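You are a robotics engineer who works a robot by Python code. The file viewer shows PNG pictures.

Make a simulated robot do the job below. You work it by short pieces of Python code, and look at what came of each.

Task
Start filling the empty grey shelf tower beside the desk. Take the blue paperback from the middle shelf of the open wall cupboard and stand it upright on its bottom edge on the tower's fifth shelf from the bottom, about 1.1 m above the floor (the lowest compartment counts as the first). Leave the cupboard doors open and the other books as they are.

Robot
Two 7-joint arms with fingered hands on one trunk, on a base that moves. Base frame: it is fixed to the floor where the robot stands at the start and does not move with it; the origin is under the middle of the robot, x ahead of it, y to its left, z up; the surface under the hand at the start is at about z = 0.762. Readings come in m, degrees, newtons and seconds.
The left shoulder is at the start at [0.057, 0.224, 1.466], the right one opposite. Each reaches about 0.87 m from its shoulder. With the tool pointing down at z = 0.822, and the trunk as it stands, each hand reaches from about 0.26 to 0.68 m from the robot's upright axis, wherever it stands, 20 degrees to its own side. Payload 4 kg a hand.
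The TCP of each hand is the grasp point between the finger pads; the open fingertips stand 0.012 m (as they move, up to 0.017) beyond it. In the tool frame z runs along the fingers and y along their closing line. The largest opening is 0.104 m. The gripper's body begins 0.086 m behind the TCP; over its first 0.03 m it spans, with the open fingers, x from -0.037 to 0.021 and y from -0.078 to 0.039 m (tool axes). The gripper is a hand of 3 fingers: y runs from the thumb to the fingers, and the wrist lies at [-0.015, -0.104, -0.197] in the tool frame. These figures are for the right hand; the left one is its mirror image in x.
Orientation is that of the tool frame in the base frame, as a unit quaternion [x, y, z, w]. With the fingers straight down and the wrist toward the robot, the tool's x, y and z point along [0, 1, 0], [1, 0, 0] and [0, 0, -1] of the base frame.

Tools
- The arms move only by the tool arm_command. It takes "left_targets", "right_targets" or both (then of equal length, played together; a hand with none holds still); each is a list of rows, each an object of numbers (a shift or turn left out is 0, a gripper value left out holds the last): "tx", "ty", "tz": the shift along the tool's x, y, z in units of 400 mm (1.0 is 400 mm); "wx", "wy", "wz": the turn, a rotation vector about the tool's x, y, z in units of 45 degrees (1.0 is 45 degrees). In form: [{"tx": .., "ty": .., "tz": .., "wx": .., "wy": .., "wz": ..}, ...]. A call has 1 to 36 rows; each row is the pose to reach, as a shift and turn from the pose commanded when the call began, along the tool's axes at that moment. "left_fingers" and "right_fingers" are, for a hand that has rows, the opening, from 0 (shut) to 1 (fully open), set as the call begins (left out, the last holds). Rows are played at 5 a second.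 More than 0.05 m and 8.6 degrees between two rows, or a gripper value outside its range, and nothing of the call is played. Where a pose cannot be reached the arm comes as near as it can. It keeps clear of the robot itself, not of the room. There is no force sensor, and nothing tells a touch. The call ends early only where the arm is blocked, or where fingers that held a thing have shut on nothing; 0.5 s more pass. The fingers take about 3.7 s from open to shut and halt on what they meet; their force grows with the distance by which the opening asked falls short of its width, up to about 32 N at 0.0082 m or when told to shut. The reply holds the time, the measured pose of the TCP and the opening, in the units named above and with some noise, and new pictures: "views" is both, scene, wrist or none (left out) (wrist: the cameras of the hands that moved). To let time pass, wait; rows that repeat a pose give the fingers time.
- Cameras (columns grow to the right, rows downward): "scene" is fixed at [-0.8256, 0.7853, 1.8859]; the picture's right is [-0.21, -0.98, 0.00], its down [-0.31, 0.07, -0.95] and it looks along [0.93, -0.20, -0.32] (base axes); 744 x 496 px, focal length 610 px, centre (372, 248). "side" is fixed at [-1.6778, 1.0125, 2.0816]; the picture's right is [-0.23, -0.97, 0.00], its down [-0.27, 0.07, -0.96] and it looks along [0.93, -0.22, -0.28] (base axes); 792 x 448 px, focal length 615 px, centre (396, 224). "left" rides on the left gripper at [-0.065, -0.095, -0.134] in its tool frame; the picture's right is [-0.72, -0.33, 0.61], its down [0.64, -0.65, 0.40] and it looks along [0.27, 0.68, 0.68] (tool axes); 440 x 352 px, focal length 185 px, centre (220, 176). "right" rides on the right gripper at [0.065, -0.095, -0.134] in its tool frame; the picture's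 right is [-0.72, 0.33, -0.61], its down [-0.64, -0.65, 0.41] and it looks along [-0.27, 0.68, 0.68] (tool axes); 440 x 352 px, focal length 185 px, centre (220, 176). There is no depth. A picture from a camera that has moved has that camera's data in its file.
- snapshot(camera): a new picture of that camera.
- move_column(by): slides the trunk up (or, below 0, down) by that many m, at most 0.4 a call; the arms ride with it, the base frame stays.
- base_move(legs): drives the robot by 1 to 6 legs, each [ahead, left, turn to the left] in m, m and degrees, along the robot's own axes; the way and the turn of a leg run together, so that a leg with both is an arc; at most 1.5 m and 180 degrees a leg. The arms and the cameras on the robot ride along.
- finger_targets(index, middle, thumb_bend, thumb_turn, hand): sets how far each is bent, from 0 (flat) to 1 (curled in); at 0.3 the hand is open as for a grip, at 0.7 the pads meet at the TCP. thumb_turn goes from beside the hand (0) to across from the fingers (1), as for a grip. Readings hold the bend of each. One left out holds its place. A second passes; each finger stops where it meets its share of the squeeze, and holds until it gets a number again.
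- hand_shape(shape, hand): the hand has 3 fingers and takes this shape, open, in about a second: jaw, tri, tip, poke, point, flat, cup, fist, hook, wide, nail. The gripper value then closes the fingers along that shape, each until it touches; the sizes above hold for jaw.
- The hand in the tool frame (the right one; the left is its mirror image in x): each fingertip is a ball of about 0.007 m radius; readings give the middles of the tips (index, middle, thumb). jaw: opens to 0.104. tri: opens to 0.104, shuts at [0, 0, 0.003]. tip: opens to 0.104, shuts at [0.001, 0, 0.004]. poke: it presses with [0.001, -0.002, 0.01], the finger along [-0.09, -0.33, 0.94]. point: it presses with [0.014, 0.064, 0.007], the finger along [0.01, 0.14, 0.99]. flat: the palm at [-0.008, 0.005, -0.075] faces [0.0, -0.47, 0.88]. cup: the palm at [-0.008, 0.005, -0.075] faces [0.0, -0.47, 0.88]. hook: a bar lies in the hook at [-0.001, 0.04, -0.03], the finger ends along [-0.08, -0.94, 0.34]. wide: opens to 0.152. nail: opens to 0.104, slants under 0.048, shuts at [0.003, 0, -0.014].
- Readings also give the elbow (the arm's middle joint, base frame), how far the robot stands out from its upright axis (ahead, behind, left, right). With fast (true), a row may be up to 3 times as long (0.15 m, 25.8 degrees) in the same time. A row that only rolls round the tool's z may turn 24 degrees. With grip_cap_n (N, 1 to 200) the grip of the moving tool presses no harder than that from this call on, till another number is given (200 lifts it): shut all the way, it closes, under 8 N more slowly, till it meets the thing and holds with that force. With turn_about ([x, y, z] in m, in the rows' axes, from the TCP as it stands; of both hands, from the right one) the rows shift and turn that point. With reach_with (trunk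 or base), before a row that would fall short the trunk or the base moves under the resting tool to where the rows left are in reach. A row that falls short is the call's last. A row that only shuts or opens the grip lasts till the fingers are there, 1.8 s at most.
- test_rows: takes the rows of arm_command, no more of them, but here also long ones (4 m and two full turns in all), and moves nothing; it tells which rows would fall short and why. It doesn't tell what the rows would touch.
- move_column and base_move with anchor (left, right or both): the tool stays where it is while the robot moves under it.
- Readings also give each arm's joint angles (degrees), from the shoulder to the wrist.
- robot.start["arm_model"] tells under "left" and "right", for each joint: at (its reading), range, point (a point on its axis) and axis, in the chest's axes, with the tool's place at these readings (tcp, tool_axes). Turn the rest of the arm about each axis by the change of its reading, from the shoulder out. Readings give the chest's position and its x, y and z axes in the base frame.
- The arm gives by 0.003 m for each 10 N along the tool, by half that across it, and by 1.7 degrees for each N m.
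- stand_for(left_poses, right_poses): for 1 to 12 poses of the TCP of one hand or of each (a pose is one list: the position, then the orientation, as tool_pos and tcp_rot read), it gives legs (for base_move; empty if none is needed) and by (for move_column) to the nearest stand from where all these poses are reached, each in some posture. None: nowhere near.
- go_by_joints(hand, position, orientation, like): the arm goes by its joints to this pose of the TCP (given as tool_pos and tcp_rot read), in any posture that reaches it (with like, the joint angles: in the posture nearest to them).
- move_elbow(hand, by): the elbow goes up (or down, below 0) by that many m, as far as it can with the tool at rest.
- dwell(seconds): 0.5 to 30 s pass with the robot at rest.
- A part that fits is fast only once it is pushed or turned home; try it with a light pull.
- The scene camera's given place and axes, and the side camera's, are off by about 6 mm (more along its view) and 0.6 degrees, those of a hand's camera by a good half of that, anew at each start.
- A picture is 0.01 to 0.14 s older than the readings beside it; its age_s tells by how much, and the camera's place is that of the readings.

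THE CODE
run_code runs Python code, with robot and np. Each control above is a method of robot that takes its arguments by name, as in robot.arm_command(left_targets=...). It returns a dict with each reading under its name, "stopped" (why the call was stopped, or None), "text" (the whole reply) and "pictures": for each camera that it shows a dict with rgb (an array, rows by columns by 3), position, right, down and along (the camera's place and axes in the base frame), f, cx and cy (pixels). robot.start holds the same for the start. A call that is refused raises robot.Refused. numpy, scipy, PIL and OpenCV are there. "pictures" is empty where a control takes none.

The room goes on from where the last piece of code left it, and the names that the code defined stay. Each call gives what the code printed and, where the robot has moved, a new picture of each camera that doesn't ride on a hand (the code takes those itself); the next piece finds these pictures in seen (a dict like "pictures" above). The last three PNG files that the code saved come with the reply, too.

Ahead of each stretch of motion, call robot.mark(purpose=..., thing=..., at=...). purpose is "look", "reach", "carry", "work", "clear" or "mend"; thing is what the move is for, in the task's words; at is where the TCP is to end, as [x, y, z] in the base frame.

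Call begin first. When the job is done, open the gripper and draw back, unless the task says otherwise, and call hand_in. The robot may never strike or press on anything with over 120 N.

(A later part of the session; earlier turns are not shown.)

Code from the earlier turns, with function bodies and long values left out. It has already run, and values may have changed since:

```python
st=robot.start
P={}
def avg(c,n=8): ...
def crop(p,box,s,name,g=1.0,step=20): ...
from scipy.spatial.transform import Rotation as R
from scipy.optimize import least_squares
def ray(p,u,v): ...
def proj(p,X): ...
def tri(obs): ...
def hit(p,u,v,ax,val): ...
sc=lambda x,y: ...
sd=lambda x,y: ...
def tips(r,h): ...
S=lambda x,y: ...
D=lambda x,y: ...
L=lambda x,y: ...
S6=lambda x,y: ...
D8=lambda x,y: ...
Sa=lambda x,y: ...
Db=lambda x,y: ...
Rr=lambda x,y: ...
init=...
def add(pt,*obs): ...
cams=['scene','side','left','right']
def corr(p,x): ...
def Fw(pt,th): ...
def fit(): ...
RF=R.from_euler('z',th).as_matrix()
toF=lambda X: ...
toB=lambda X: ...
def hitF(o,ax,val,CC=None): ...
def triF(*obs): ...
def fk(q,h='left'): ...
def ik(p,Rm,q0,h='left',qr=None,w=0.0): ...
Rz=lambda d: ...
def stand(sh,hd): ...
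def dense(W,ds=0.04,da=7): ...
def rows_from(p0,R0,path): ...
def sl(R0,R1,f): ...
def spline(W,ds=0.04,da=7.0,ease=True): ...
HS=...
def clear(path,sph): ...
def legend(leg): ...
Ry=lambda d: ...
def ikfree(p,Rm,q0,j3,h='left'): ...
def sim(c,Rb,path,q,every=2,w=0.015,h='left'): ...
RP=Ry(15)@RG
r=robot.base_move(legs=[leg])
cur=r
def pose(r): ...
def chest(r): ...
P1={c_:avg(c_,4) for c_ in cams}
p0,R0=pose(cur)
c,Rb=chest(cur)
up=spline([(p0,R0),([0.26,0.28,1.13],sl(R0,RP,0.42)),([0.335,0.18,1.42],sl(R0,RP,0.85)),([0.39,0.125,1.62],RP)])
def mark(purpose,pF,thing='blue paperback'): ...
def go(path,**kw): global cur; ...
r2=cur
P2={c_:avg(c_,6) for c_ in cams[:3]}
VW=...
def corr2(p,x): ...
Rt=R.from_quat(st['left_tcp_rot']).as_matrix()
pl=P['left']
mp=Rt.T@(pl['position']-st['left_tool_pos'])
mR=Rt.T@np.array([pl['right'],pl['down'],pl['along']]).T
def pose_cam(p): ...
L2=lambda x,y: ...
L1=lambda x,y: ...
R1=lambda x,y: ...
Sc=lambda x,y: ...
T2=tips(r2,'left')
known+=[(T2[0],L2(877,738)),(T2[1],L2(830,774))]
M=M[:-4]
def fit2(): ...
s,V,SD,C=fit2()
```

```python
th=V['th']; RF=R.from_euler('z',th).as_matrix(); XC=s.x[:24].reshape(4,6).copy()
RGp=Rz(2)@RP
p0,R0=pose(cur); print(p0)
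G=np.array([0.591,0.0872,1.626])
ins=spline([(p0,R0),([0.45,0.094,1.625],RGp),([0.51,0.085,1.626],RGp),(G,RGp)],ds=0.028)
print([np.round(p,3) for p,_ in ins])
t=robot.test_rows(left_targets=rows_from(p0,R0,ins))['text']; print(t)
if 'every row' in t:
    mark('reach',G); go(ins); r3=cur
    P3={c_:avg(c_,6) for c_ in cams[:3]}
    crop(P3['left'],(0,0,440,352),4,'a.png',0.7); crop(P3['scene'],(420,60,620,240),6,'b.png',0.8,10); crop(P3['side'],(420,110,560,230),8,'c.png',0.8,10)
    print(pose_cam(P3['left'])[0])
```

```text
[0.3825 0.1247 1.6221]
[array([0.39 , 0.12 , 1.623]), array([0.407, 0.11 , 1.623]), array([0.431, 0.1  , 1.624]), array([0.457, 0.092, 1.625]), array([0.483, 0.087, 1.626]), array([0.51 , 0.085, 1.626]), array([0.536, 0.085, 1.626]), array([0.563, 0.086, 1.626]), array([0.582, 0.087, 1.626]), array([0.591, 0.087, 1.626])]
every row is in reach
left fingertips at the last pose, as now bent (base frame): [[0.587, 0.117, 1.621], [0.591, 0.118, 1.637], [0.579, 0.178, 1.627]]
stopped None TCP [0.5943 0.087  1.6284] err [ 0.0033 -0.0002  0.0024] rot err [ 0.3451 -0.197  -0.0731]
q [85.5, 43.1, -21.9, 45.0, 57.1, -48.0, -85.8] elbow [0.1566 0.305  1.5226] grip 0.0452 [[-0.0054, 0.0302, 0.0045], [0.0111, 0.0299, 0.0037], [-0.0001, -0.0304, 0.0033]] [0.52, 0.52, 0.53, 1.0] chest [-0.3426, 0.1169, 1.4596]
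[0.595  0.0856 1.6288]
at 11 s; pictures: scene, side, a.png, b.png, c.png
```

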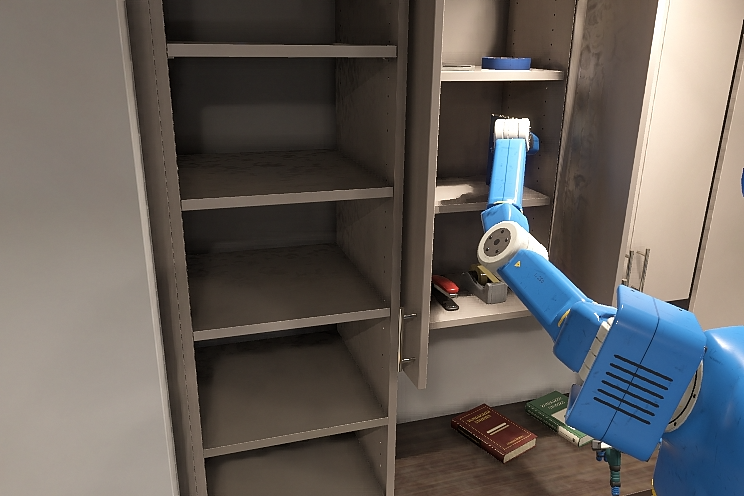

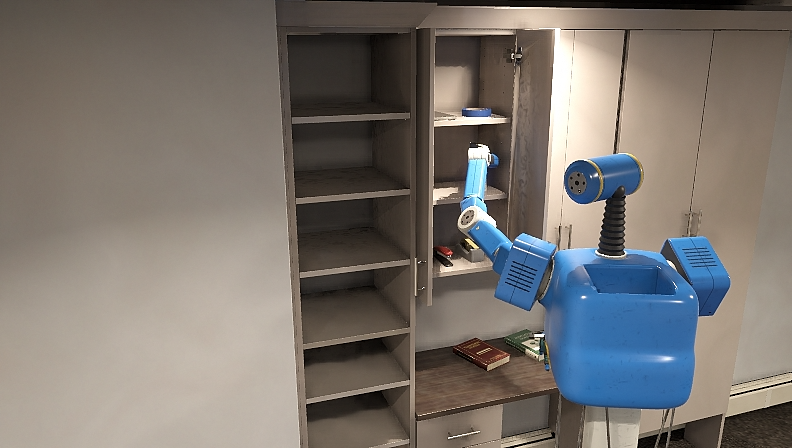

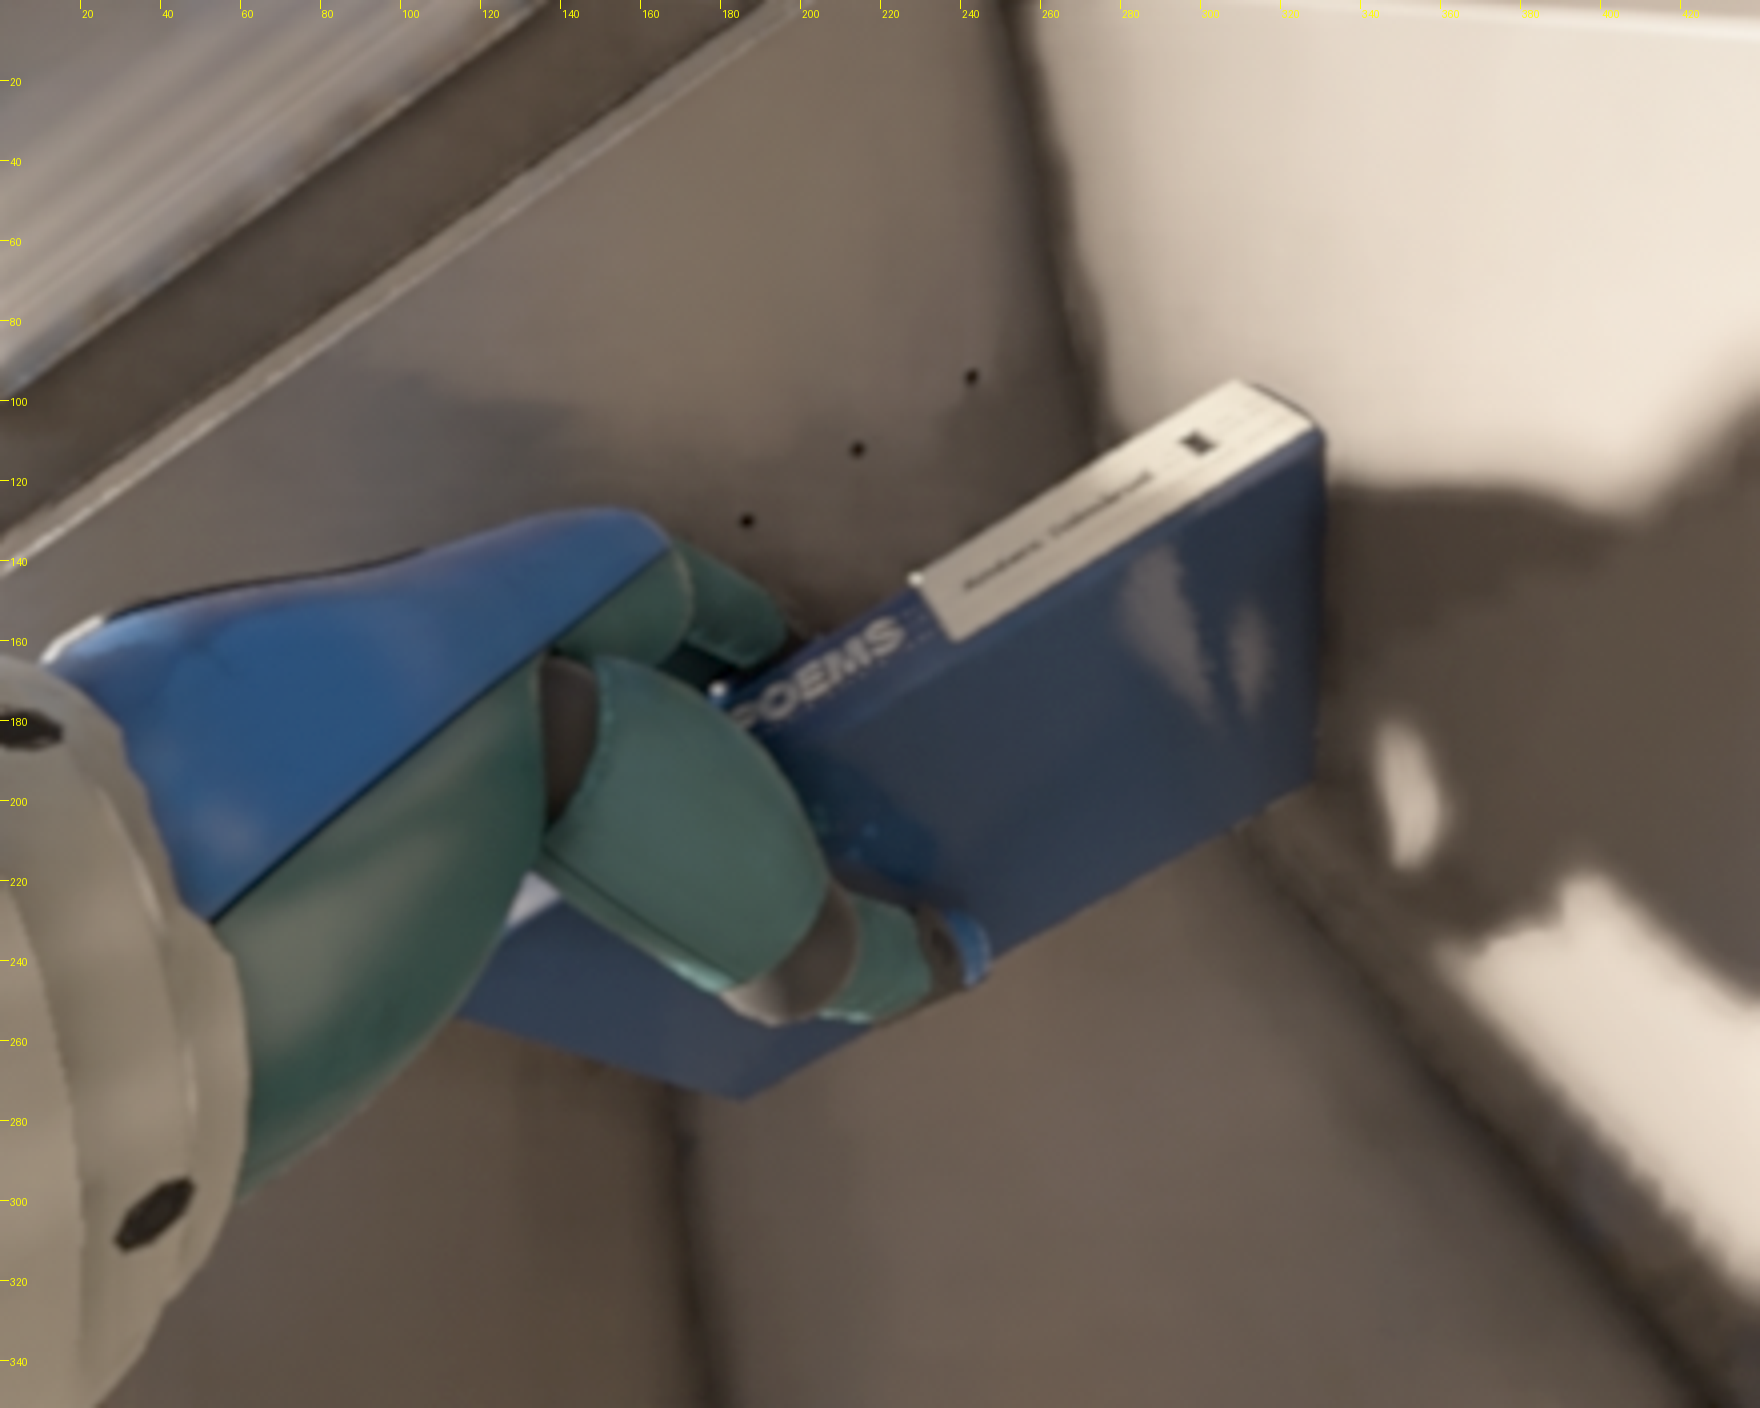

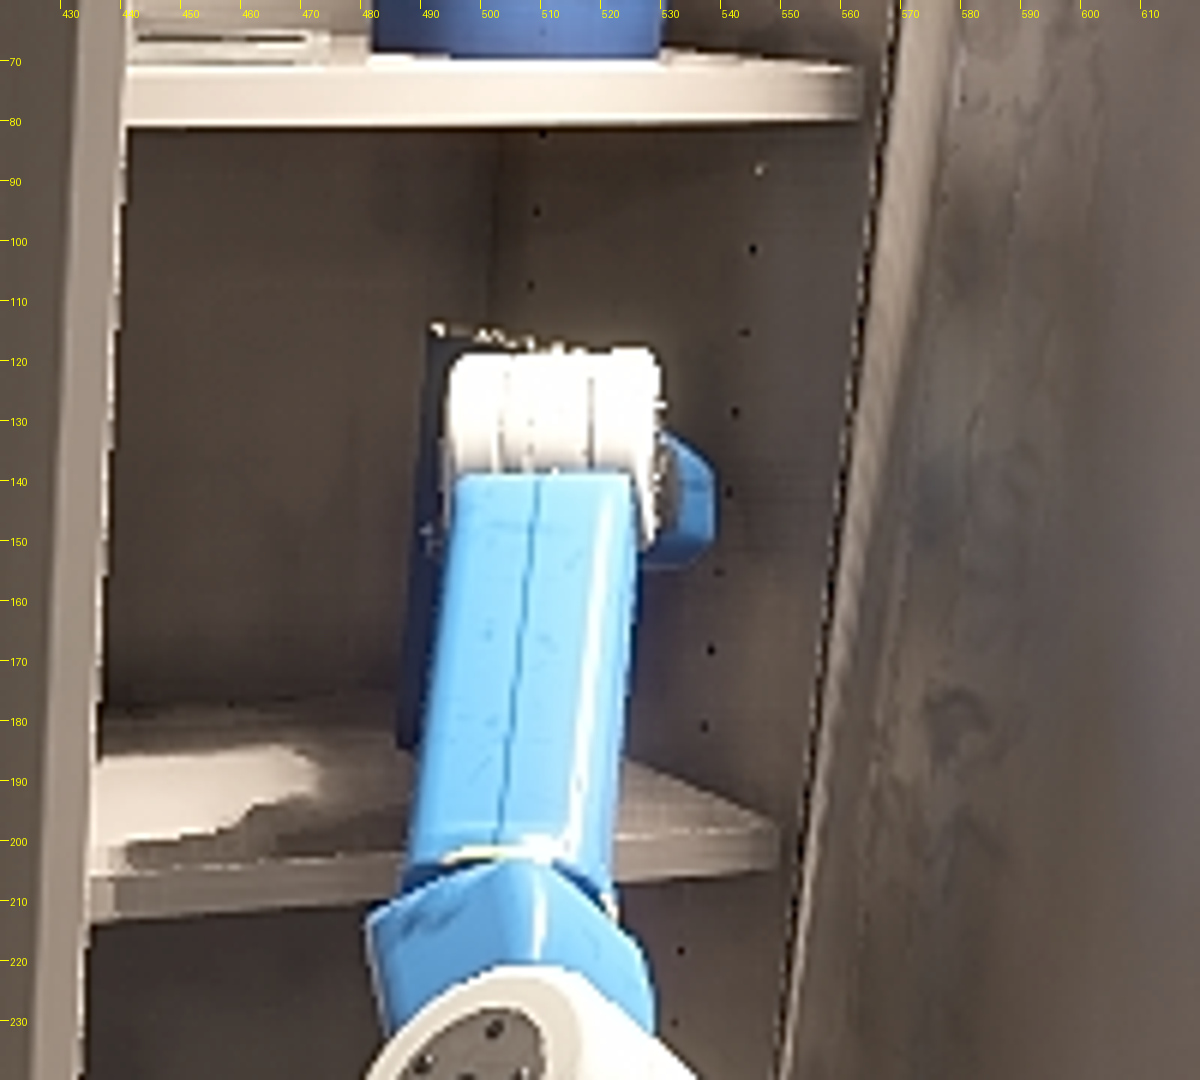

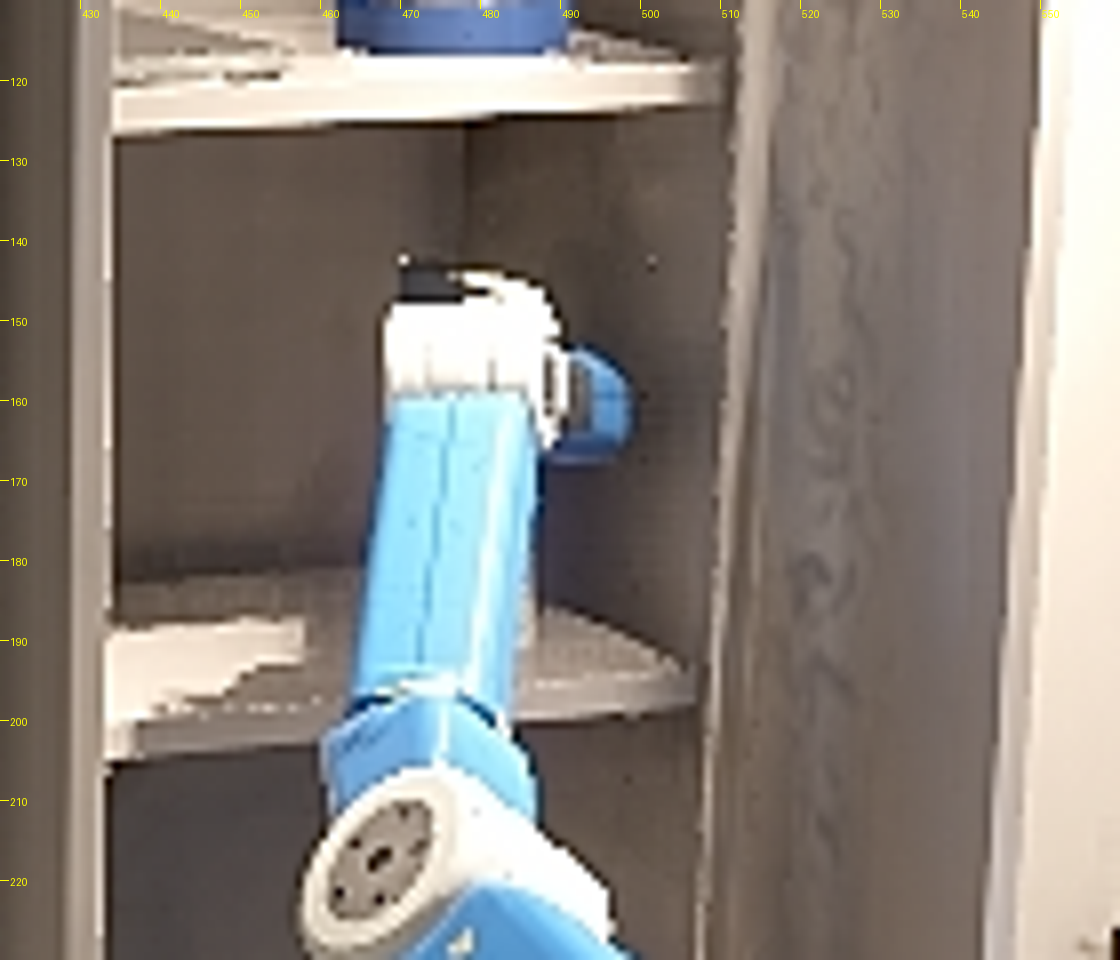

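```python
C['l3']=corr2(P3['left'],XC[2]); L3=lambda x,y:('l3',x/4,y/4)
print('FLb',hitF(L3(1320,428),2,V['zm']),triF(L3(1320,428),L2(1217,836)))
print('FRb',hitF(L3(1238,378),2,V['zm']),triF(L3(1238,378),L2(1186,801)))
print('BLb',hitF(L3(1316,780),2,V['zm']),triF(L3(1316,780),L2(1238,943)))
print('mid edge',hitF(L3(1327,470),2,V['zm']),hitF(L3(1324,600),2,V['zm']))
print('BLt',hitF(L3(742,1102),2,V['kz']),triF(L3(742,1102),L2(935,1103)), hitF(L3(455,1015),2,V['kz']))
print('logo',triF(L3(1197,443),L2(1171,833)),'label',triF(L3(957,643),L2(1077,916)),triF(L3(910,579),L2(1052,874)))
```

```text
FLb [0.5394 0.0967 1.5291] (array([0.5389, 0.0963, 1.5299]), [array([-1.6, -0.2]), array([0.6, 0.2])])
FRb [0.5388 0.0773 1.5291] (array([0.5377, 0.0775, 1.5306]), [array([-1.8, -0. ]), array([0.7, 0.1])])
BLb [0.6509 0.1027 1.5291] (array([0.6374, 0.1067, 1.5342]), [array([-1.1, -0.6]), array([0.5, 0.4])])
mid edge [0.5467 0.0987 1.5291] [0.5784 0.1003 1.5291]
BLt [0.6503 0.1022 1.7101] (array([0.6498, 0.1013, 1.7096]), [array([-0.1, -1.1]), array([0.1, 0.6])]) [0.5513 0.0989 1.7101]
logo (array([0.5381, 0.0859, 1.5439]), [array([-1.,  0.]), array([0.4, 0.1])]) label (array([0.5382, 0.0966, 1.5949]), [array([-0.,  0.]), array([-0., -0.])]) (array([0.5412, 0.074 , 1.5951]), [array([ 0.2, -0.1]), array([-0.1,  0. ])])
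at 11 s; pictures: none, as the robot has not moved
```

```python
p0,R0=pose(cur)
mark('reach',p0+[0,0.0015,0])
go([(p0+[0,0.0015,0],R0)]*4,left_fingers=0.0); r4=cur
P4={c_:avg(c_,6) for c_ in cams[:3]}
crop(P4['left'],(0,0,440,352),4,'a.png',0.7); print(pose_cam(P4['left'])[0], cur['clock'])
```

```text
stopped None TCP [0.5936 0.0873 1.6297] err [-0.0007 -0.0012  0.0013] rot err [0. 0. 0.]
q [85.4, 43.2, -21.8, 45.2, 57.1, -48.1, -85.8] elbow [0.1579 0.3046 1.5197] grip 0.0152 [[-0.0059, 0.0141, 0.0049], [0.0114, 0.0152, 0.0051], [-0.0002, -0.0194, 0.0038]] [0.64, 0.64, 0.63, 1.0] chest [-0.3429, 0.117, 1.4596]
[0.5945 0.0875 1.6287] 11.8
at 12 s; pictures: scene, side, a.png
```

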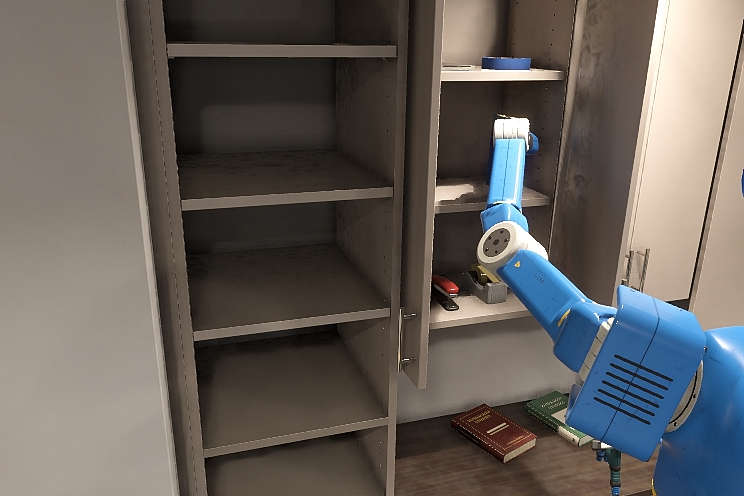

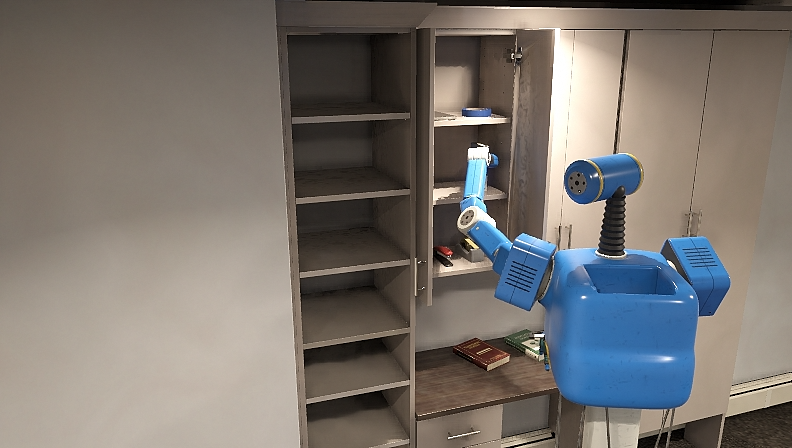

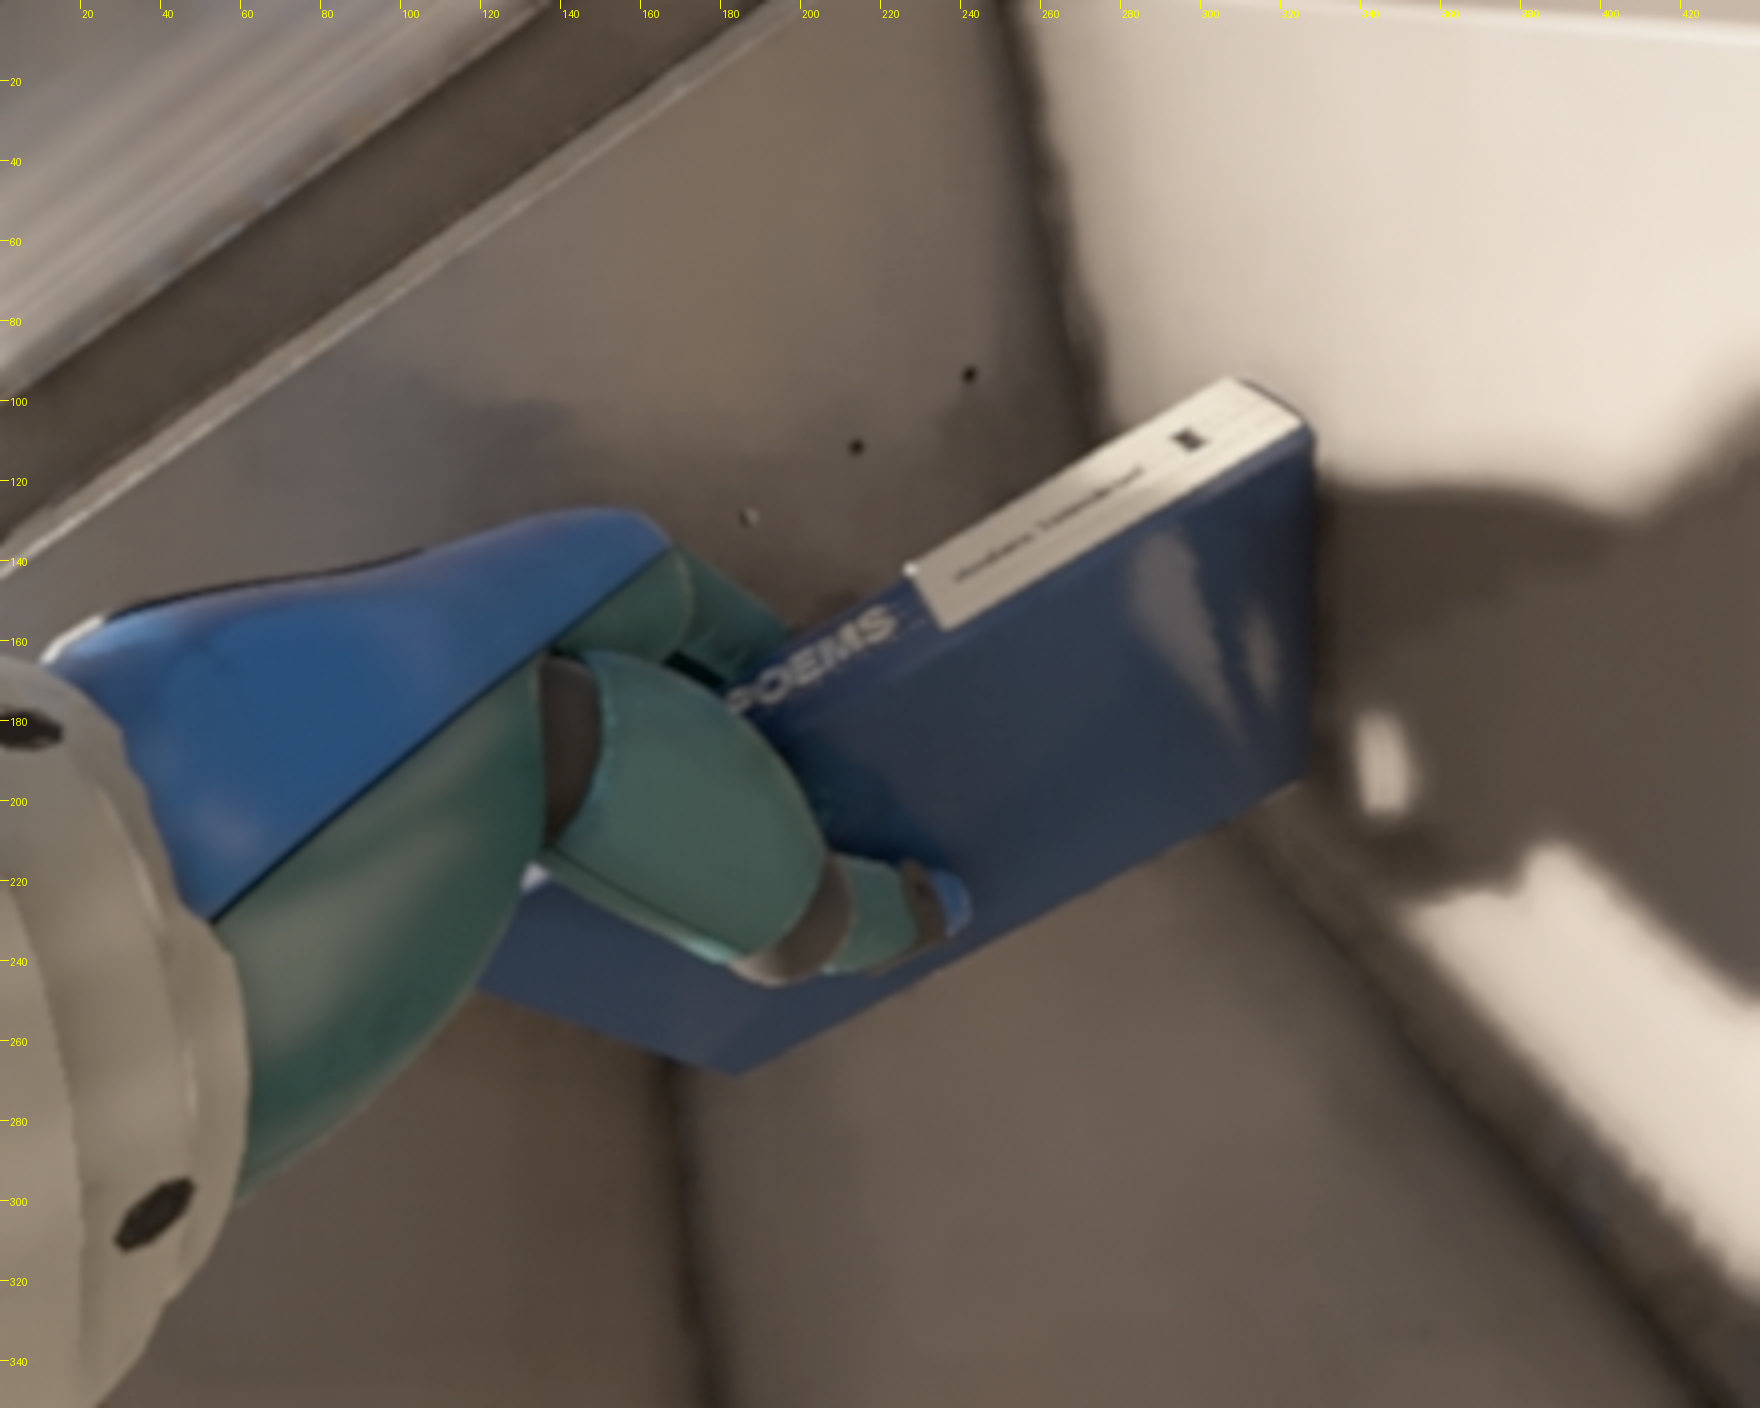

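```python
p0,R0=pose(cur); c,Rb=chest(cur)
pG,RGr=pose_cam(P4['left'])
corn=np.array([[a_,0.089,z_] for a_ in (0.54,0.652) for z_ in (1.529,1.62,1.71)])
BK=[(R0.T@(x-p0),0.0) for x in corn]+[(R0.T@(x+[0,d_,0]-p0),0.0) for x in corn for d_ in (-0.013,0.013)]
HS=[([0,0.02,0.0],0.012),([0,0.03,-0.04],0.02),([0,-0.02,0],0.012),([0,-0.04,-0.05],0.02),([0,0.01,-0.09],0.03),([0.005,-0.035,-0.115],0.04),([0.015,-0.07,-0.155],0.045),([0.015,-0.104,-0.197],0.05),([-0.065,-0.095,-0.134],0.03)]
car=spline([(p0,R0),([0.585,0.089,1.648],R0),([0.50,0.10,1.652],RP),([0.39,0.115,1.635],Rz(-4)@RP),([0.275,0.18,1.46],Rz(-22)@RP),([0.14,0.345,1.285],Rz(-27)@RP),([0.125,0.50,1.24],Rz(-16)@RP),([0.17,0.59,1.235],Rz(-4)@RP),([0.24,0.615,1.235],RP)],ds=0.036)
car=[(p0+[0,0,0.006],R0)]+car
print(len(car)); print([np.round(p,3) for p,_ in car[:10]])
sim(c,Rb,car,np.array(cur['left_joint angles'])); print(clear(car[2:],HS+BK))
print(robot.test_rows(left_targets=rows_from(p0,R0,car+[([0.33,0.615,1.23],RP),([0.43,0.615,1.225],RP),([0.43,0.615,1.205],RP)]))['text'])
```

```text
33
[array([0.594, 0.087, 1.636]), array([0.59 , 0.088, 1.641]), array([0.569, 0.091, 1.65 ]), array([0.534, 0.096, 1.652]), array([0.499, 0.1  , 1.652]), array([0.464, 0.104, 1.65 ]), array([0.429, 0.108, 1.645]), array([0.395, 0.114, 1.637]), array([0.366, 0.122, 1.619]), array([0.345, 0.132, 1.593])]
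0 [0.59 0.09 1.64] [ 87.  42. -20.  42.  57. -49. -88.] 0.0 el [0.16 0.3  1.53] wr [0.4  0.19 1.7 ]
2 [0.57 0.09 1.65] [ 84.  44. -17.  52.  52. -54. -83.] 0.0 el [0.16 0.31 1.52] wr [0.38 0.19 1.72]
4 [0.5  0.1  1.65] [ 74.  47. -11.  76.  49. -64. -72.] 0.0 el [0.16 0.35 1.48] wr [0.31 0.2  1.72]
6 [0.43 0.11 1.64] [ 67.  49.  -5.  94.  49. -73. -65.] 0.0 el [0.15 0.38 1.45] wr [0.25 0.22 1.71]
8 [0.37 0.12 1.62] [ 58.  50.   2. 109.  53. -78. -62.] 0.0 el [0.14 0.4  1.41] wr [0.19 0.25 1.69]
10 [0.33 0.14 1.56] [ 44.  48.  11. 120.  61. -77. -67.] 0.0 el [0.11 0.43 1.35] wr [0.17 0.29 1.63]
12 [0.3  0.16 1.5 ] [ 29.  44.  19. 127.  68. -74. -76.] 0.0 el [0.07 0.45 1.29] wr [0.16 0.32 1.57]
14 [0.26 0.19 1.45] [ 16.  39.  26. 133.  75. -73. -85.] 0.0 el [0.01 0.47 1.24] wr [0.13 0.36 1.51]
16 [0.23 0.22 1.4 ] [  2.  33.  33. 139.  82. -73. -95.] 0.0 el [-0.07  0.48  1.2 ] wr [0.1  0.39 1.46]
18 [0.19 0.26 1.35] [ -10.   25.   40.  141.   91.  -75. -108.] 0.0 el [-0.15  0.48  1.18] wr [0.06 0.43 1.42]
20 [0.15 0.31 1.31] [ -20.   18.   47.  139.  100.  -79. -123.] 0.0 el [-0.22  0.47  1.18] wr [0.03 0.48 1.38]
22 [0.14 0.36 1.28] [ -25.   16.   53.  132.  108.  -85. -134.] 0.0 el [-0.25  0.47  1.18] wr [0.02 0.54 1.34]
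24 [0.13 0.43 1.25] [ -29.   15.   59.  124.  112.  -88. -142.] 0.0 el [-0.27  0.48  1.19] wr [-0.    0.6   1.32]
26 [0.13 0.5  1.24] [ -31.   17.   64.  115.  114.  -88. -147.] 0.0 el [-0.28  0.49  1.2 ] wr [-0.03  0.65  1.31]
28 [0.15 0.57 1.24] [ -30.   21.   67.  107.  113.  -84. -148.] 0.0 el [-0.27  0.51  1.21] wr [-0.02  0.69  1.3 ]
30 [0.2  0.61 1.24] [ -25.   28.   65.   98.  109.  -78. -148.] 0.0 el [-0.23  0.53  1.22] wr [0.02 0.72 1.3 ]
32 [0.24 0.62 1.24] [ -22.   32.   62.   93.  108.  -75. -148.] 0.0 el [-0.2   0.54  1.22] wr [0.05 0.72 1.3 ]
{'Ldoor': (0.042, 22), 'handle': (0.064, 23), 'Rdoor': (0.028, 0), 'cupR': (0.018, 0), 'cupmid': (0.014, 4), 'cuptop': (0.065, 0), 'D': (0.032, 30), 'C': (0.04, 30)}
every row is in reach
left fingertips at the last pose, as now bent (base frame): [[0.369, 0.641, 1.194], [0.373, 0.641, 1.21], [0.366, 0.675, 1.2]]
at 12 s; pictures: scene, side
```

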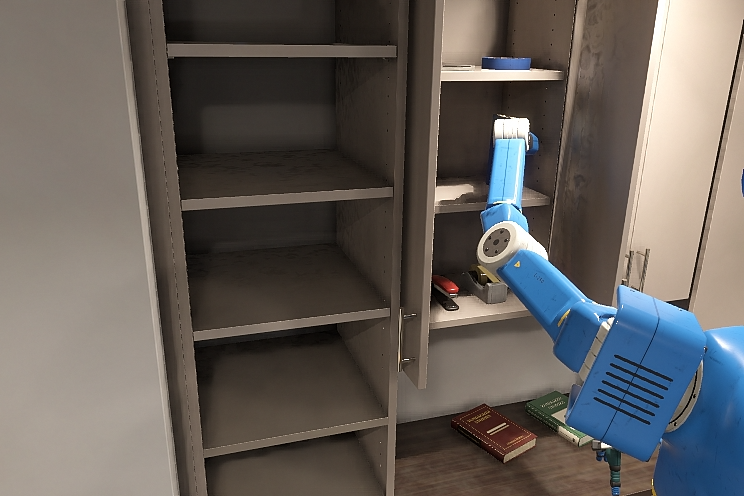

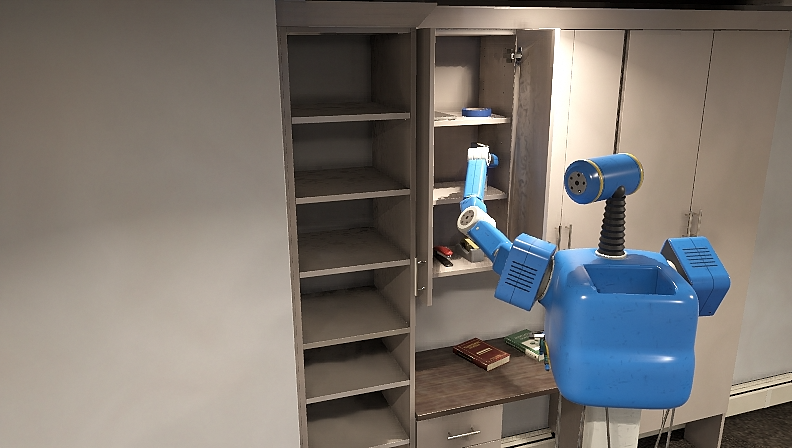

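```python
mark('carry',[0.588,0.089,1.648])
go([(p0+[0,0,0.005],R0),(p0+[-0.002,0.0005,0.013],R0),(p0+[-0.006,0.0015,0.019],R0)]); r5=cur
P5={c_:avg(c_,6) for c_ in cams[2:3]}
crop(P5['left'],(0,0,440,352),4,'a.png',0.7); print(pose_cam(P5['left'])[0], cur['clock'])
```

```text
stopped None TCP [0.5861 0.0917 1.6469] err [-0.0015  0.003  -0.0018] rot err [0. 0. 0.]
q [86.7, 44.0, -21.7, 46.0, 56.9, -50.1, -85.0] elbow [0.1538 0.3096 1.5306] grip 0.0131 [[-0.0079, 0.0128, 0.0039], [0.0112, 0.0151, 0.002], [0.0002, -0.0173, 0.0033]] [0.65, 0.65, 0.63, 1.0] chest [-0.3422, 0.1174, 1.4596]
[0.5877 0.091  1.6472] 12.9
at 13 s; pictures: scene, side, a.png
```

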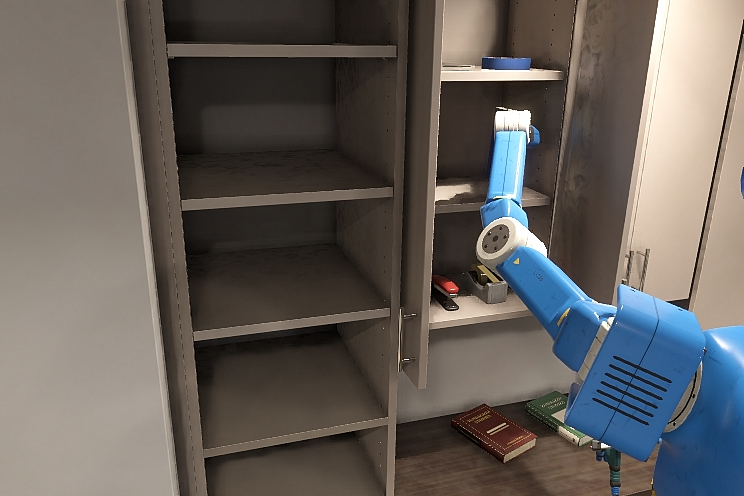

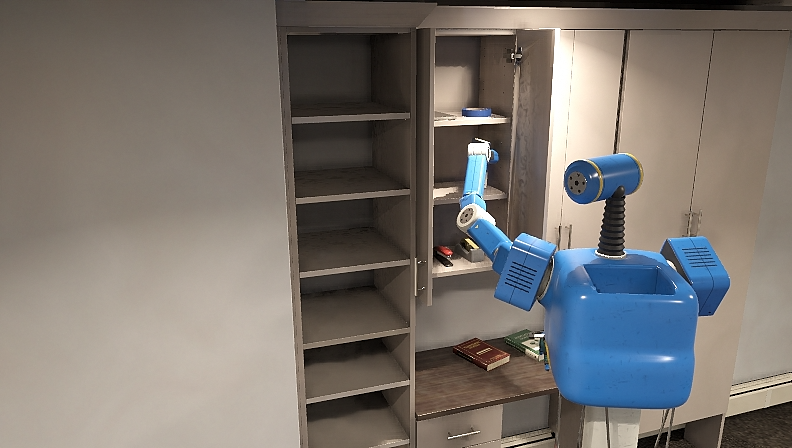

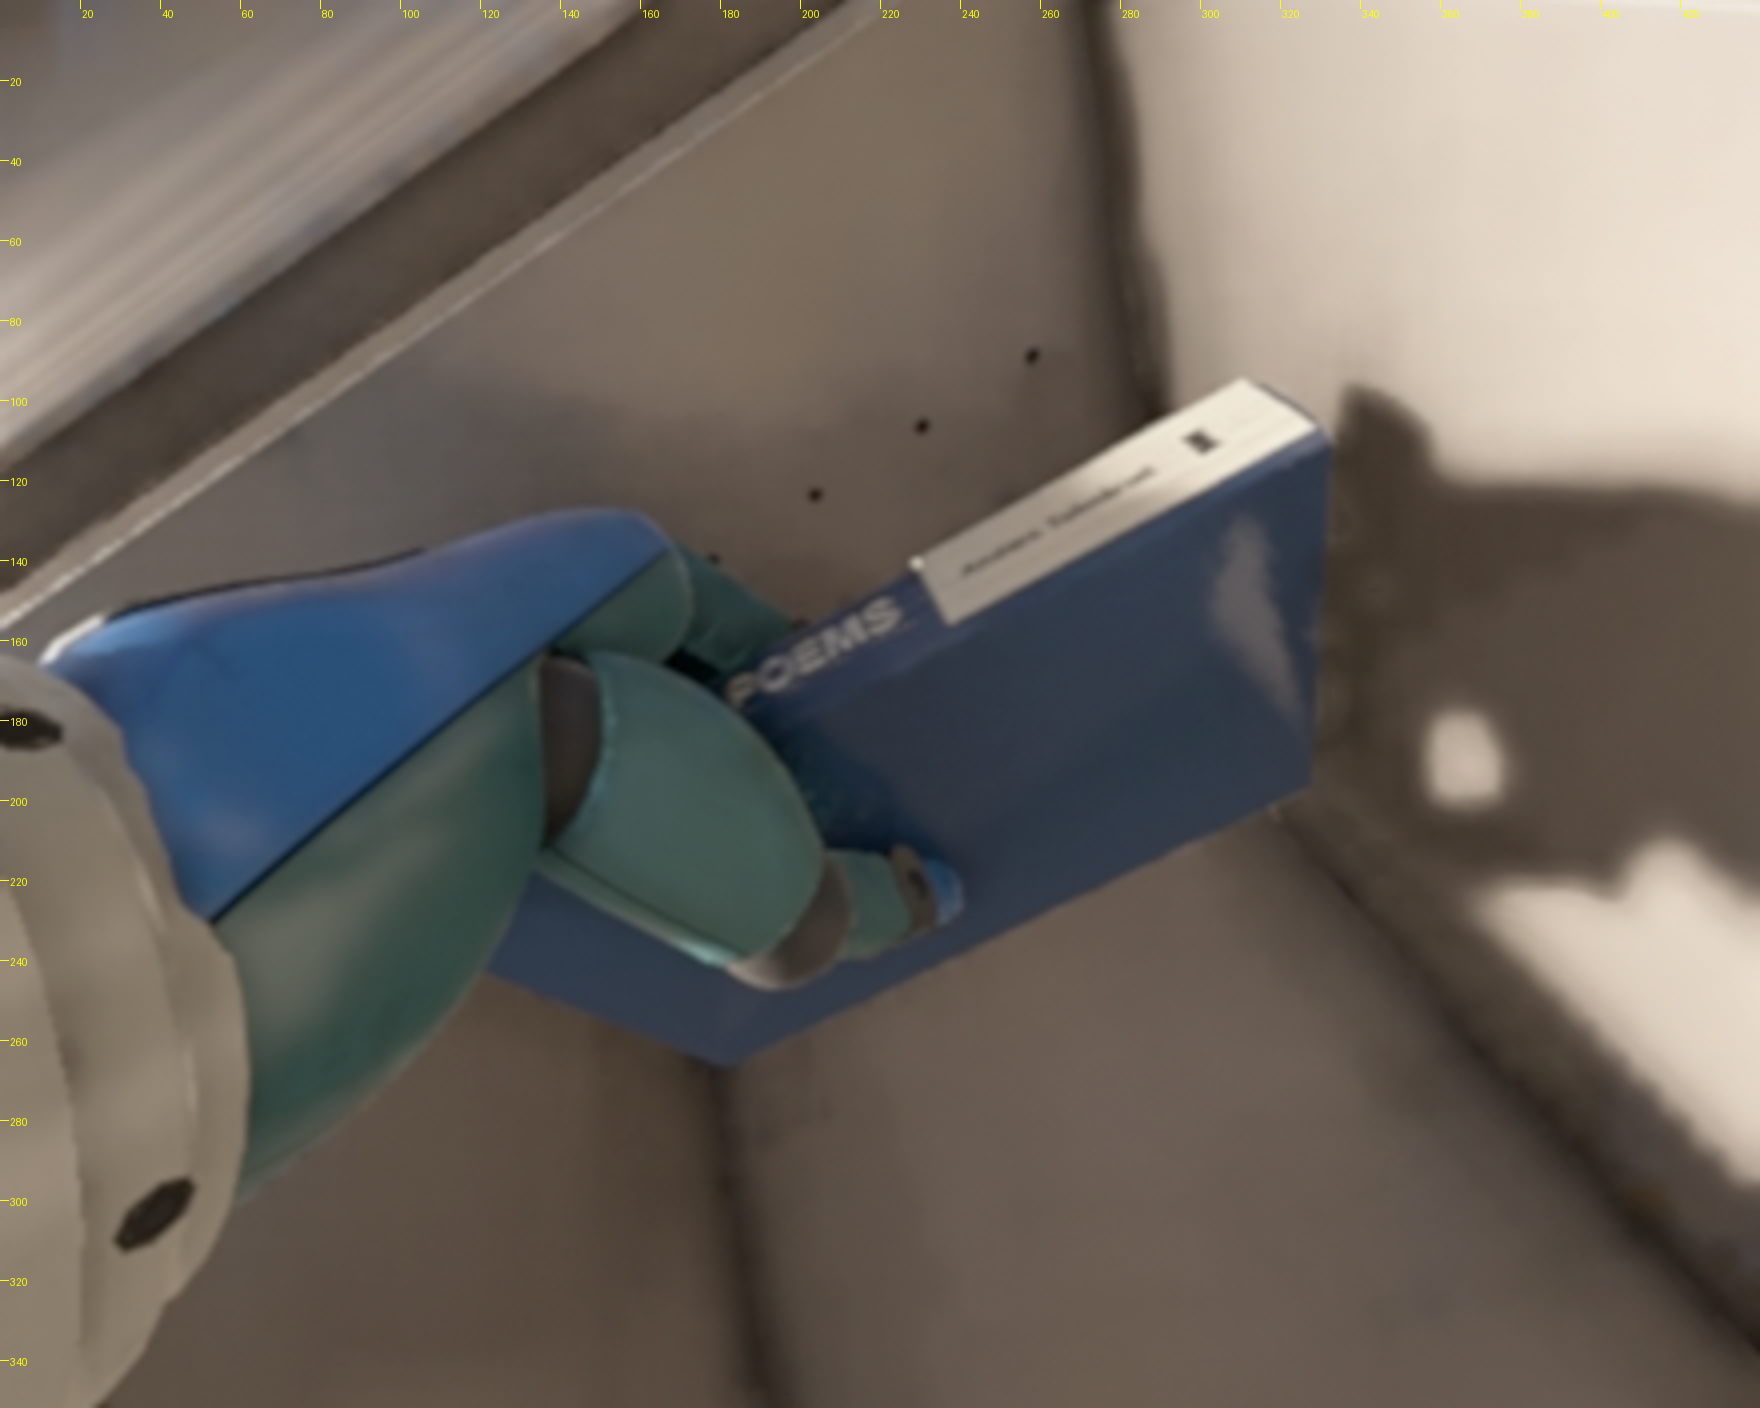

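```python
import time, cv2
from scipy.ndimage import map_coordinates, gaussian_filter
# book model (furniture frame, as it stood), from picture l3
mod={'logo':hitF(L3(1197,443),0,0.538),'labL':hitF(L3(957,643),0,0.5385),'FLb':hitF(L3(1316,426),2,V['zm']),'FRb':hitF(L3(1238,378),2,V['zm']),'BLb':hitF(L3(1316,780),2,V['zm']),'BLt':hitF(L3(742,1102),2,V['kz'])}
topF=hitF(L3(455,1015),2,V['kz']); BC=np.array([0.595,0.089,1.6195])
def bookpose(cam,obs,top=None,extra=[],tcp=None):
    def T(x,X): return toB(R.from_rotvec(x[:3]).apply(X-BC)+x[3:])
    def res(x):
        r=[]
        for k,uv in obs.items(): r+=list(proj(cam,T(x,mod[k]))-np.array(uv)/4)
        if top is not None:
            a=proj(cam,T(x,mod['BLt']));b=proj(cam,T(x,topF));d=(b-a)/np.linalg.norm(b-a);e=np.array(top)/4-a; r.append(d[0]*e[1]-d[1]*e[0])
        for X,cm,uv in extra: r+=list(proj(cm,T(x,X))-uv)
        return r
    s=least_squares(res,np.r_[0,0,0,tcp],x_scale=0.01); return s.x,np.round(s.fun,1)
for nm,PP,ob,tp in [('closed',P4,dict(logo=(1188,440),labL=(944,631),FLb=(1304,422),FRb=(1230,376),BLb=(1311,776),BLt=(738,1078)),(475,990)),
 ('lifted',P5,dict(logo=(1201,441),labL=(949,625),FLb=(1319,426),FRb=(1244,378),BLb=(1310,787),BLt=(728,1068)),(485,972))]:
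    pt,Rt=pose_cam(PP['left']); x,e=bookpose(corr2(PP['left'],XC[2]),ob,tp,tcp=pt); print(nm,np.degrees(x[:3]),x[3:]-pt,e)
time.sleep(1.0)
pn=avg('left',6)
g0=cv2.cvtColor(P5['left']['rgb'],cv2.COLOR_RGB2GRAY); g1=cv2.cvtColor(pn['rgb'],cv2.COLOR_RGB2GRAY)
pp=(np.array([[1201,441],[949,625],[850,635],[728,1068]],np.float32)/4).reshape(-1,1,2)
print(cv2.calcOpticalFlowPyrLK(g0,g1,pp,None,winSize=(13,13))[0]-pp)
```

```text
closed [1.55   0.2237 0.2072] [ 0.0004 -0.0009 -0.0091] [-0.3 -0.3  0.2  0.3 -0.   0.3  0.1 -0.4 -0.1  0.1 -0.1  0.2 -0.2]
lifted [ 3.1788 -1.0617  0.5113] [-0.0005 -0.0018 -0.0095] [-0.4 -0.3  0.3 -0.  -0.3  0.5  0.4 -0.1  0.4 -0.2 -0.3 -0.   0.1]
[[[-0.0051  0.0037]]

 [[-0.037   0.1391]]

 [[-0.0167  0.0166]]

 [[-0.3206  0.1375]]]
at 13 s; pictures: none, as the robot has not moved
```

```python
p0,R0=pose(cur); p0=pose_cam(pn)[0]
RU=Rz(-2)@R.from_rotvec(-x[:3]).as_matrix()@R0
car=spline([(p0,R0),([0.50,0.102,1.654],RU),([0.39,0.117,1.64],Rz(-4)@RU),([0.275,0.18,1.46],Rz(-22)@RU),([0.14,0.345,1.285],Rz(-27)@RU),([0.125,0.50,1.243],Rz(-16)@RU),([0.17,0.59,1.237],Rz(-4)@RU),([0.24,0.615,1.237],RU)],ds=0.035)
print(len(car),clear(car,HS+BK))
t=robot.test_rows(left_targets=rows_from(p0,R0,car+[([0.43,0.615,1.225],RU),([0.43,0.615,1.205],RU)]))['text']; print(t)
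if 'every row' in t:
    mark('carry',car[-1][0]); go(car); r6=cur; print(cur['text'])
    P6={c_:avg(c_,6) for c_ in cams[:3]}
    crop(P6['left'],(0,0,440,352),4,'a.png',0.7); crop(P6['scene'],(220,290,440,496),6,'b.png',0.7,10); crop(P6['side'],(310,240,450,370),8,'c.png',0.7,10)
    print(pose_cam(P6['left'])[0])
```

```text
32 {'Ldoor': (0.04, 23), 'handle': (0.061, 24), 'Rdoor': (0.029, 2), 'cupR': (0.019, 0), 'cupmid': (0.014, 5), 'cuptop': (0.062, 0), 'towR': (0.118, 31), 'D': (0.033, 31), 'C': (0.038, 31)}
every row is in reach
left fingertips at the last pose, as now bent (base frame): [[0.367, 0.639, 1.195], [0.371, 0.639, 1.213], [0.365, 0.67, 1.201]]
stopped None TCP [0.2385 0.6126 1.2339] err [-0.0015 -0.0024 -0.0031] rot err [-0.1229 -0.0057  0.2556]
q [-28.0, 34.7, 57.6, 93.0, 115.9, -69.6, -148.2] elbow [-0.223   0.558   1.2415] grip 0.0125 [[-0.0052, 0.0132, 0.0041], [0.012, 0.0137, 0.0022], [-0.0012, -0.0168, 0.003]] [0.65, 0.65, 0.63, 1.0] chest [-0.3429, 0.12, 1.4605]
clock: 19.7
left_tool_pos: [0.1764, 0.6333, 1.2339]
left_tcp_rot: [0.796, 0.053, 0.602, -0.008]
left_grip_width: 0.0125
left_shape: jaw
left_bend: [0.65, 0.65, 0.63, 1.0]
left_fingertips: [[-0.0052, 0.0132, 0.0041], [0.012, 0.0137, 0.0022], [-0.0012, -0.0168, 0.003]]
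left_joint angles: [-28.0, 34.7, 57.6, 93.0, 115.9, -69.6, -148.2]
left_elbow: [-0.2774, 0.533, 1.2415]
right_tool_pos: [0.1562, 0.0295, 0.9794]
right_tcp_rot: [0.811, 0.585, -0.001, 0.001]
right_grip_width: 0.1035
right_shape: jaw
right_bend: [0.3, 0.3, 0.3, 0.97]
right_fingertips: [[0.0056, 0.0585, 0.003], [-0.0107, 0.0585, 0.0035], [0.0004, -0.0584, 0.002]]
right_joint angles: [30.7, 8.1, -59.3, 85.1, -4.0, -77.3, 69.0]
right_elbow: [-0.1762, -0.1824, 1.194]
left joints allow a turn about the tool's z of: [250.0, -170.0]
trunk travel left (down, up): [-0.877, 0.063]
robot x, y, heading: [-0.3463, 0.1163, -18.4]
stands out: [0.58, 0.336, 0.736, 0.296]
chest position: [-0.3429, 0.12, 1.4605]
chest axes: [[0.9495, -0.3138, -0.0014], [0.3138, 0.9495, -0.0028], [0.0022, 0.0022, 1.0]]
[0.2385 0.6111 1.2338]
at 20 s; pictures: scene, side, a.png, b.png, c.png
```

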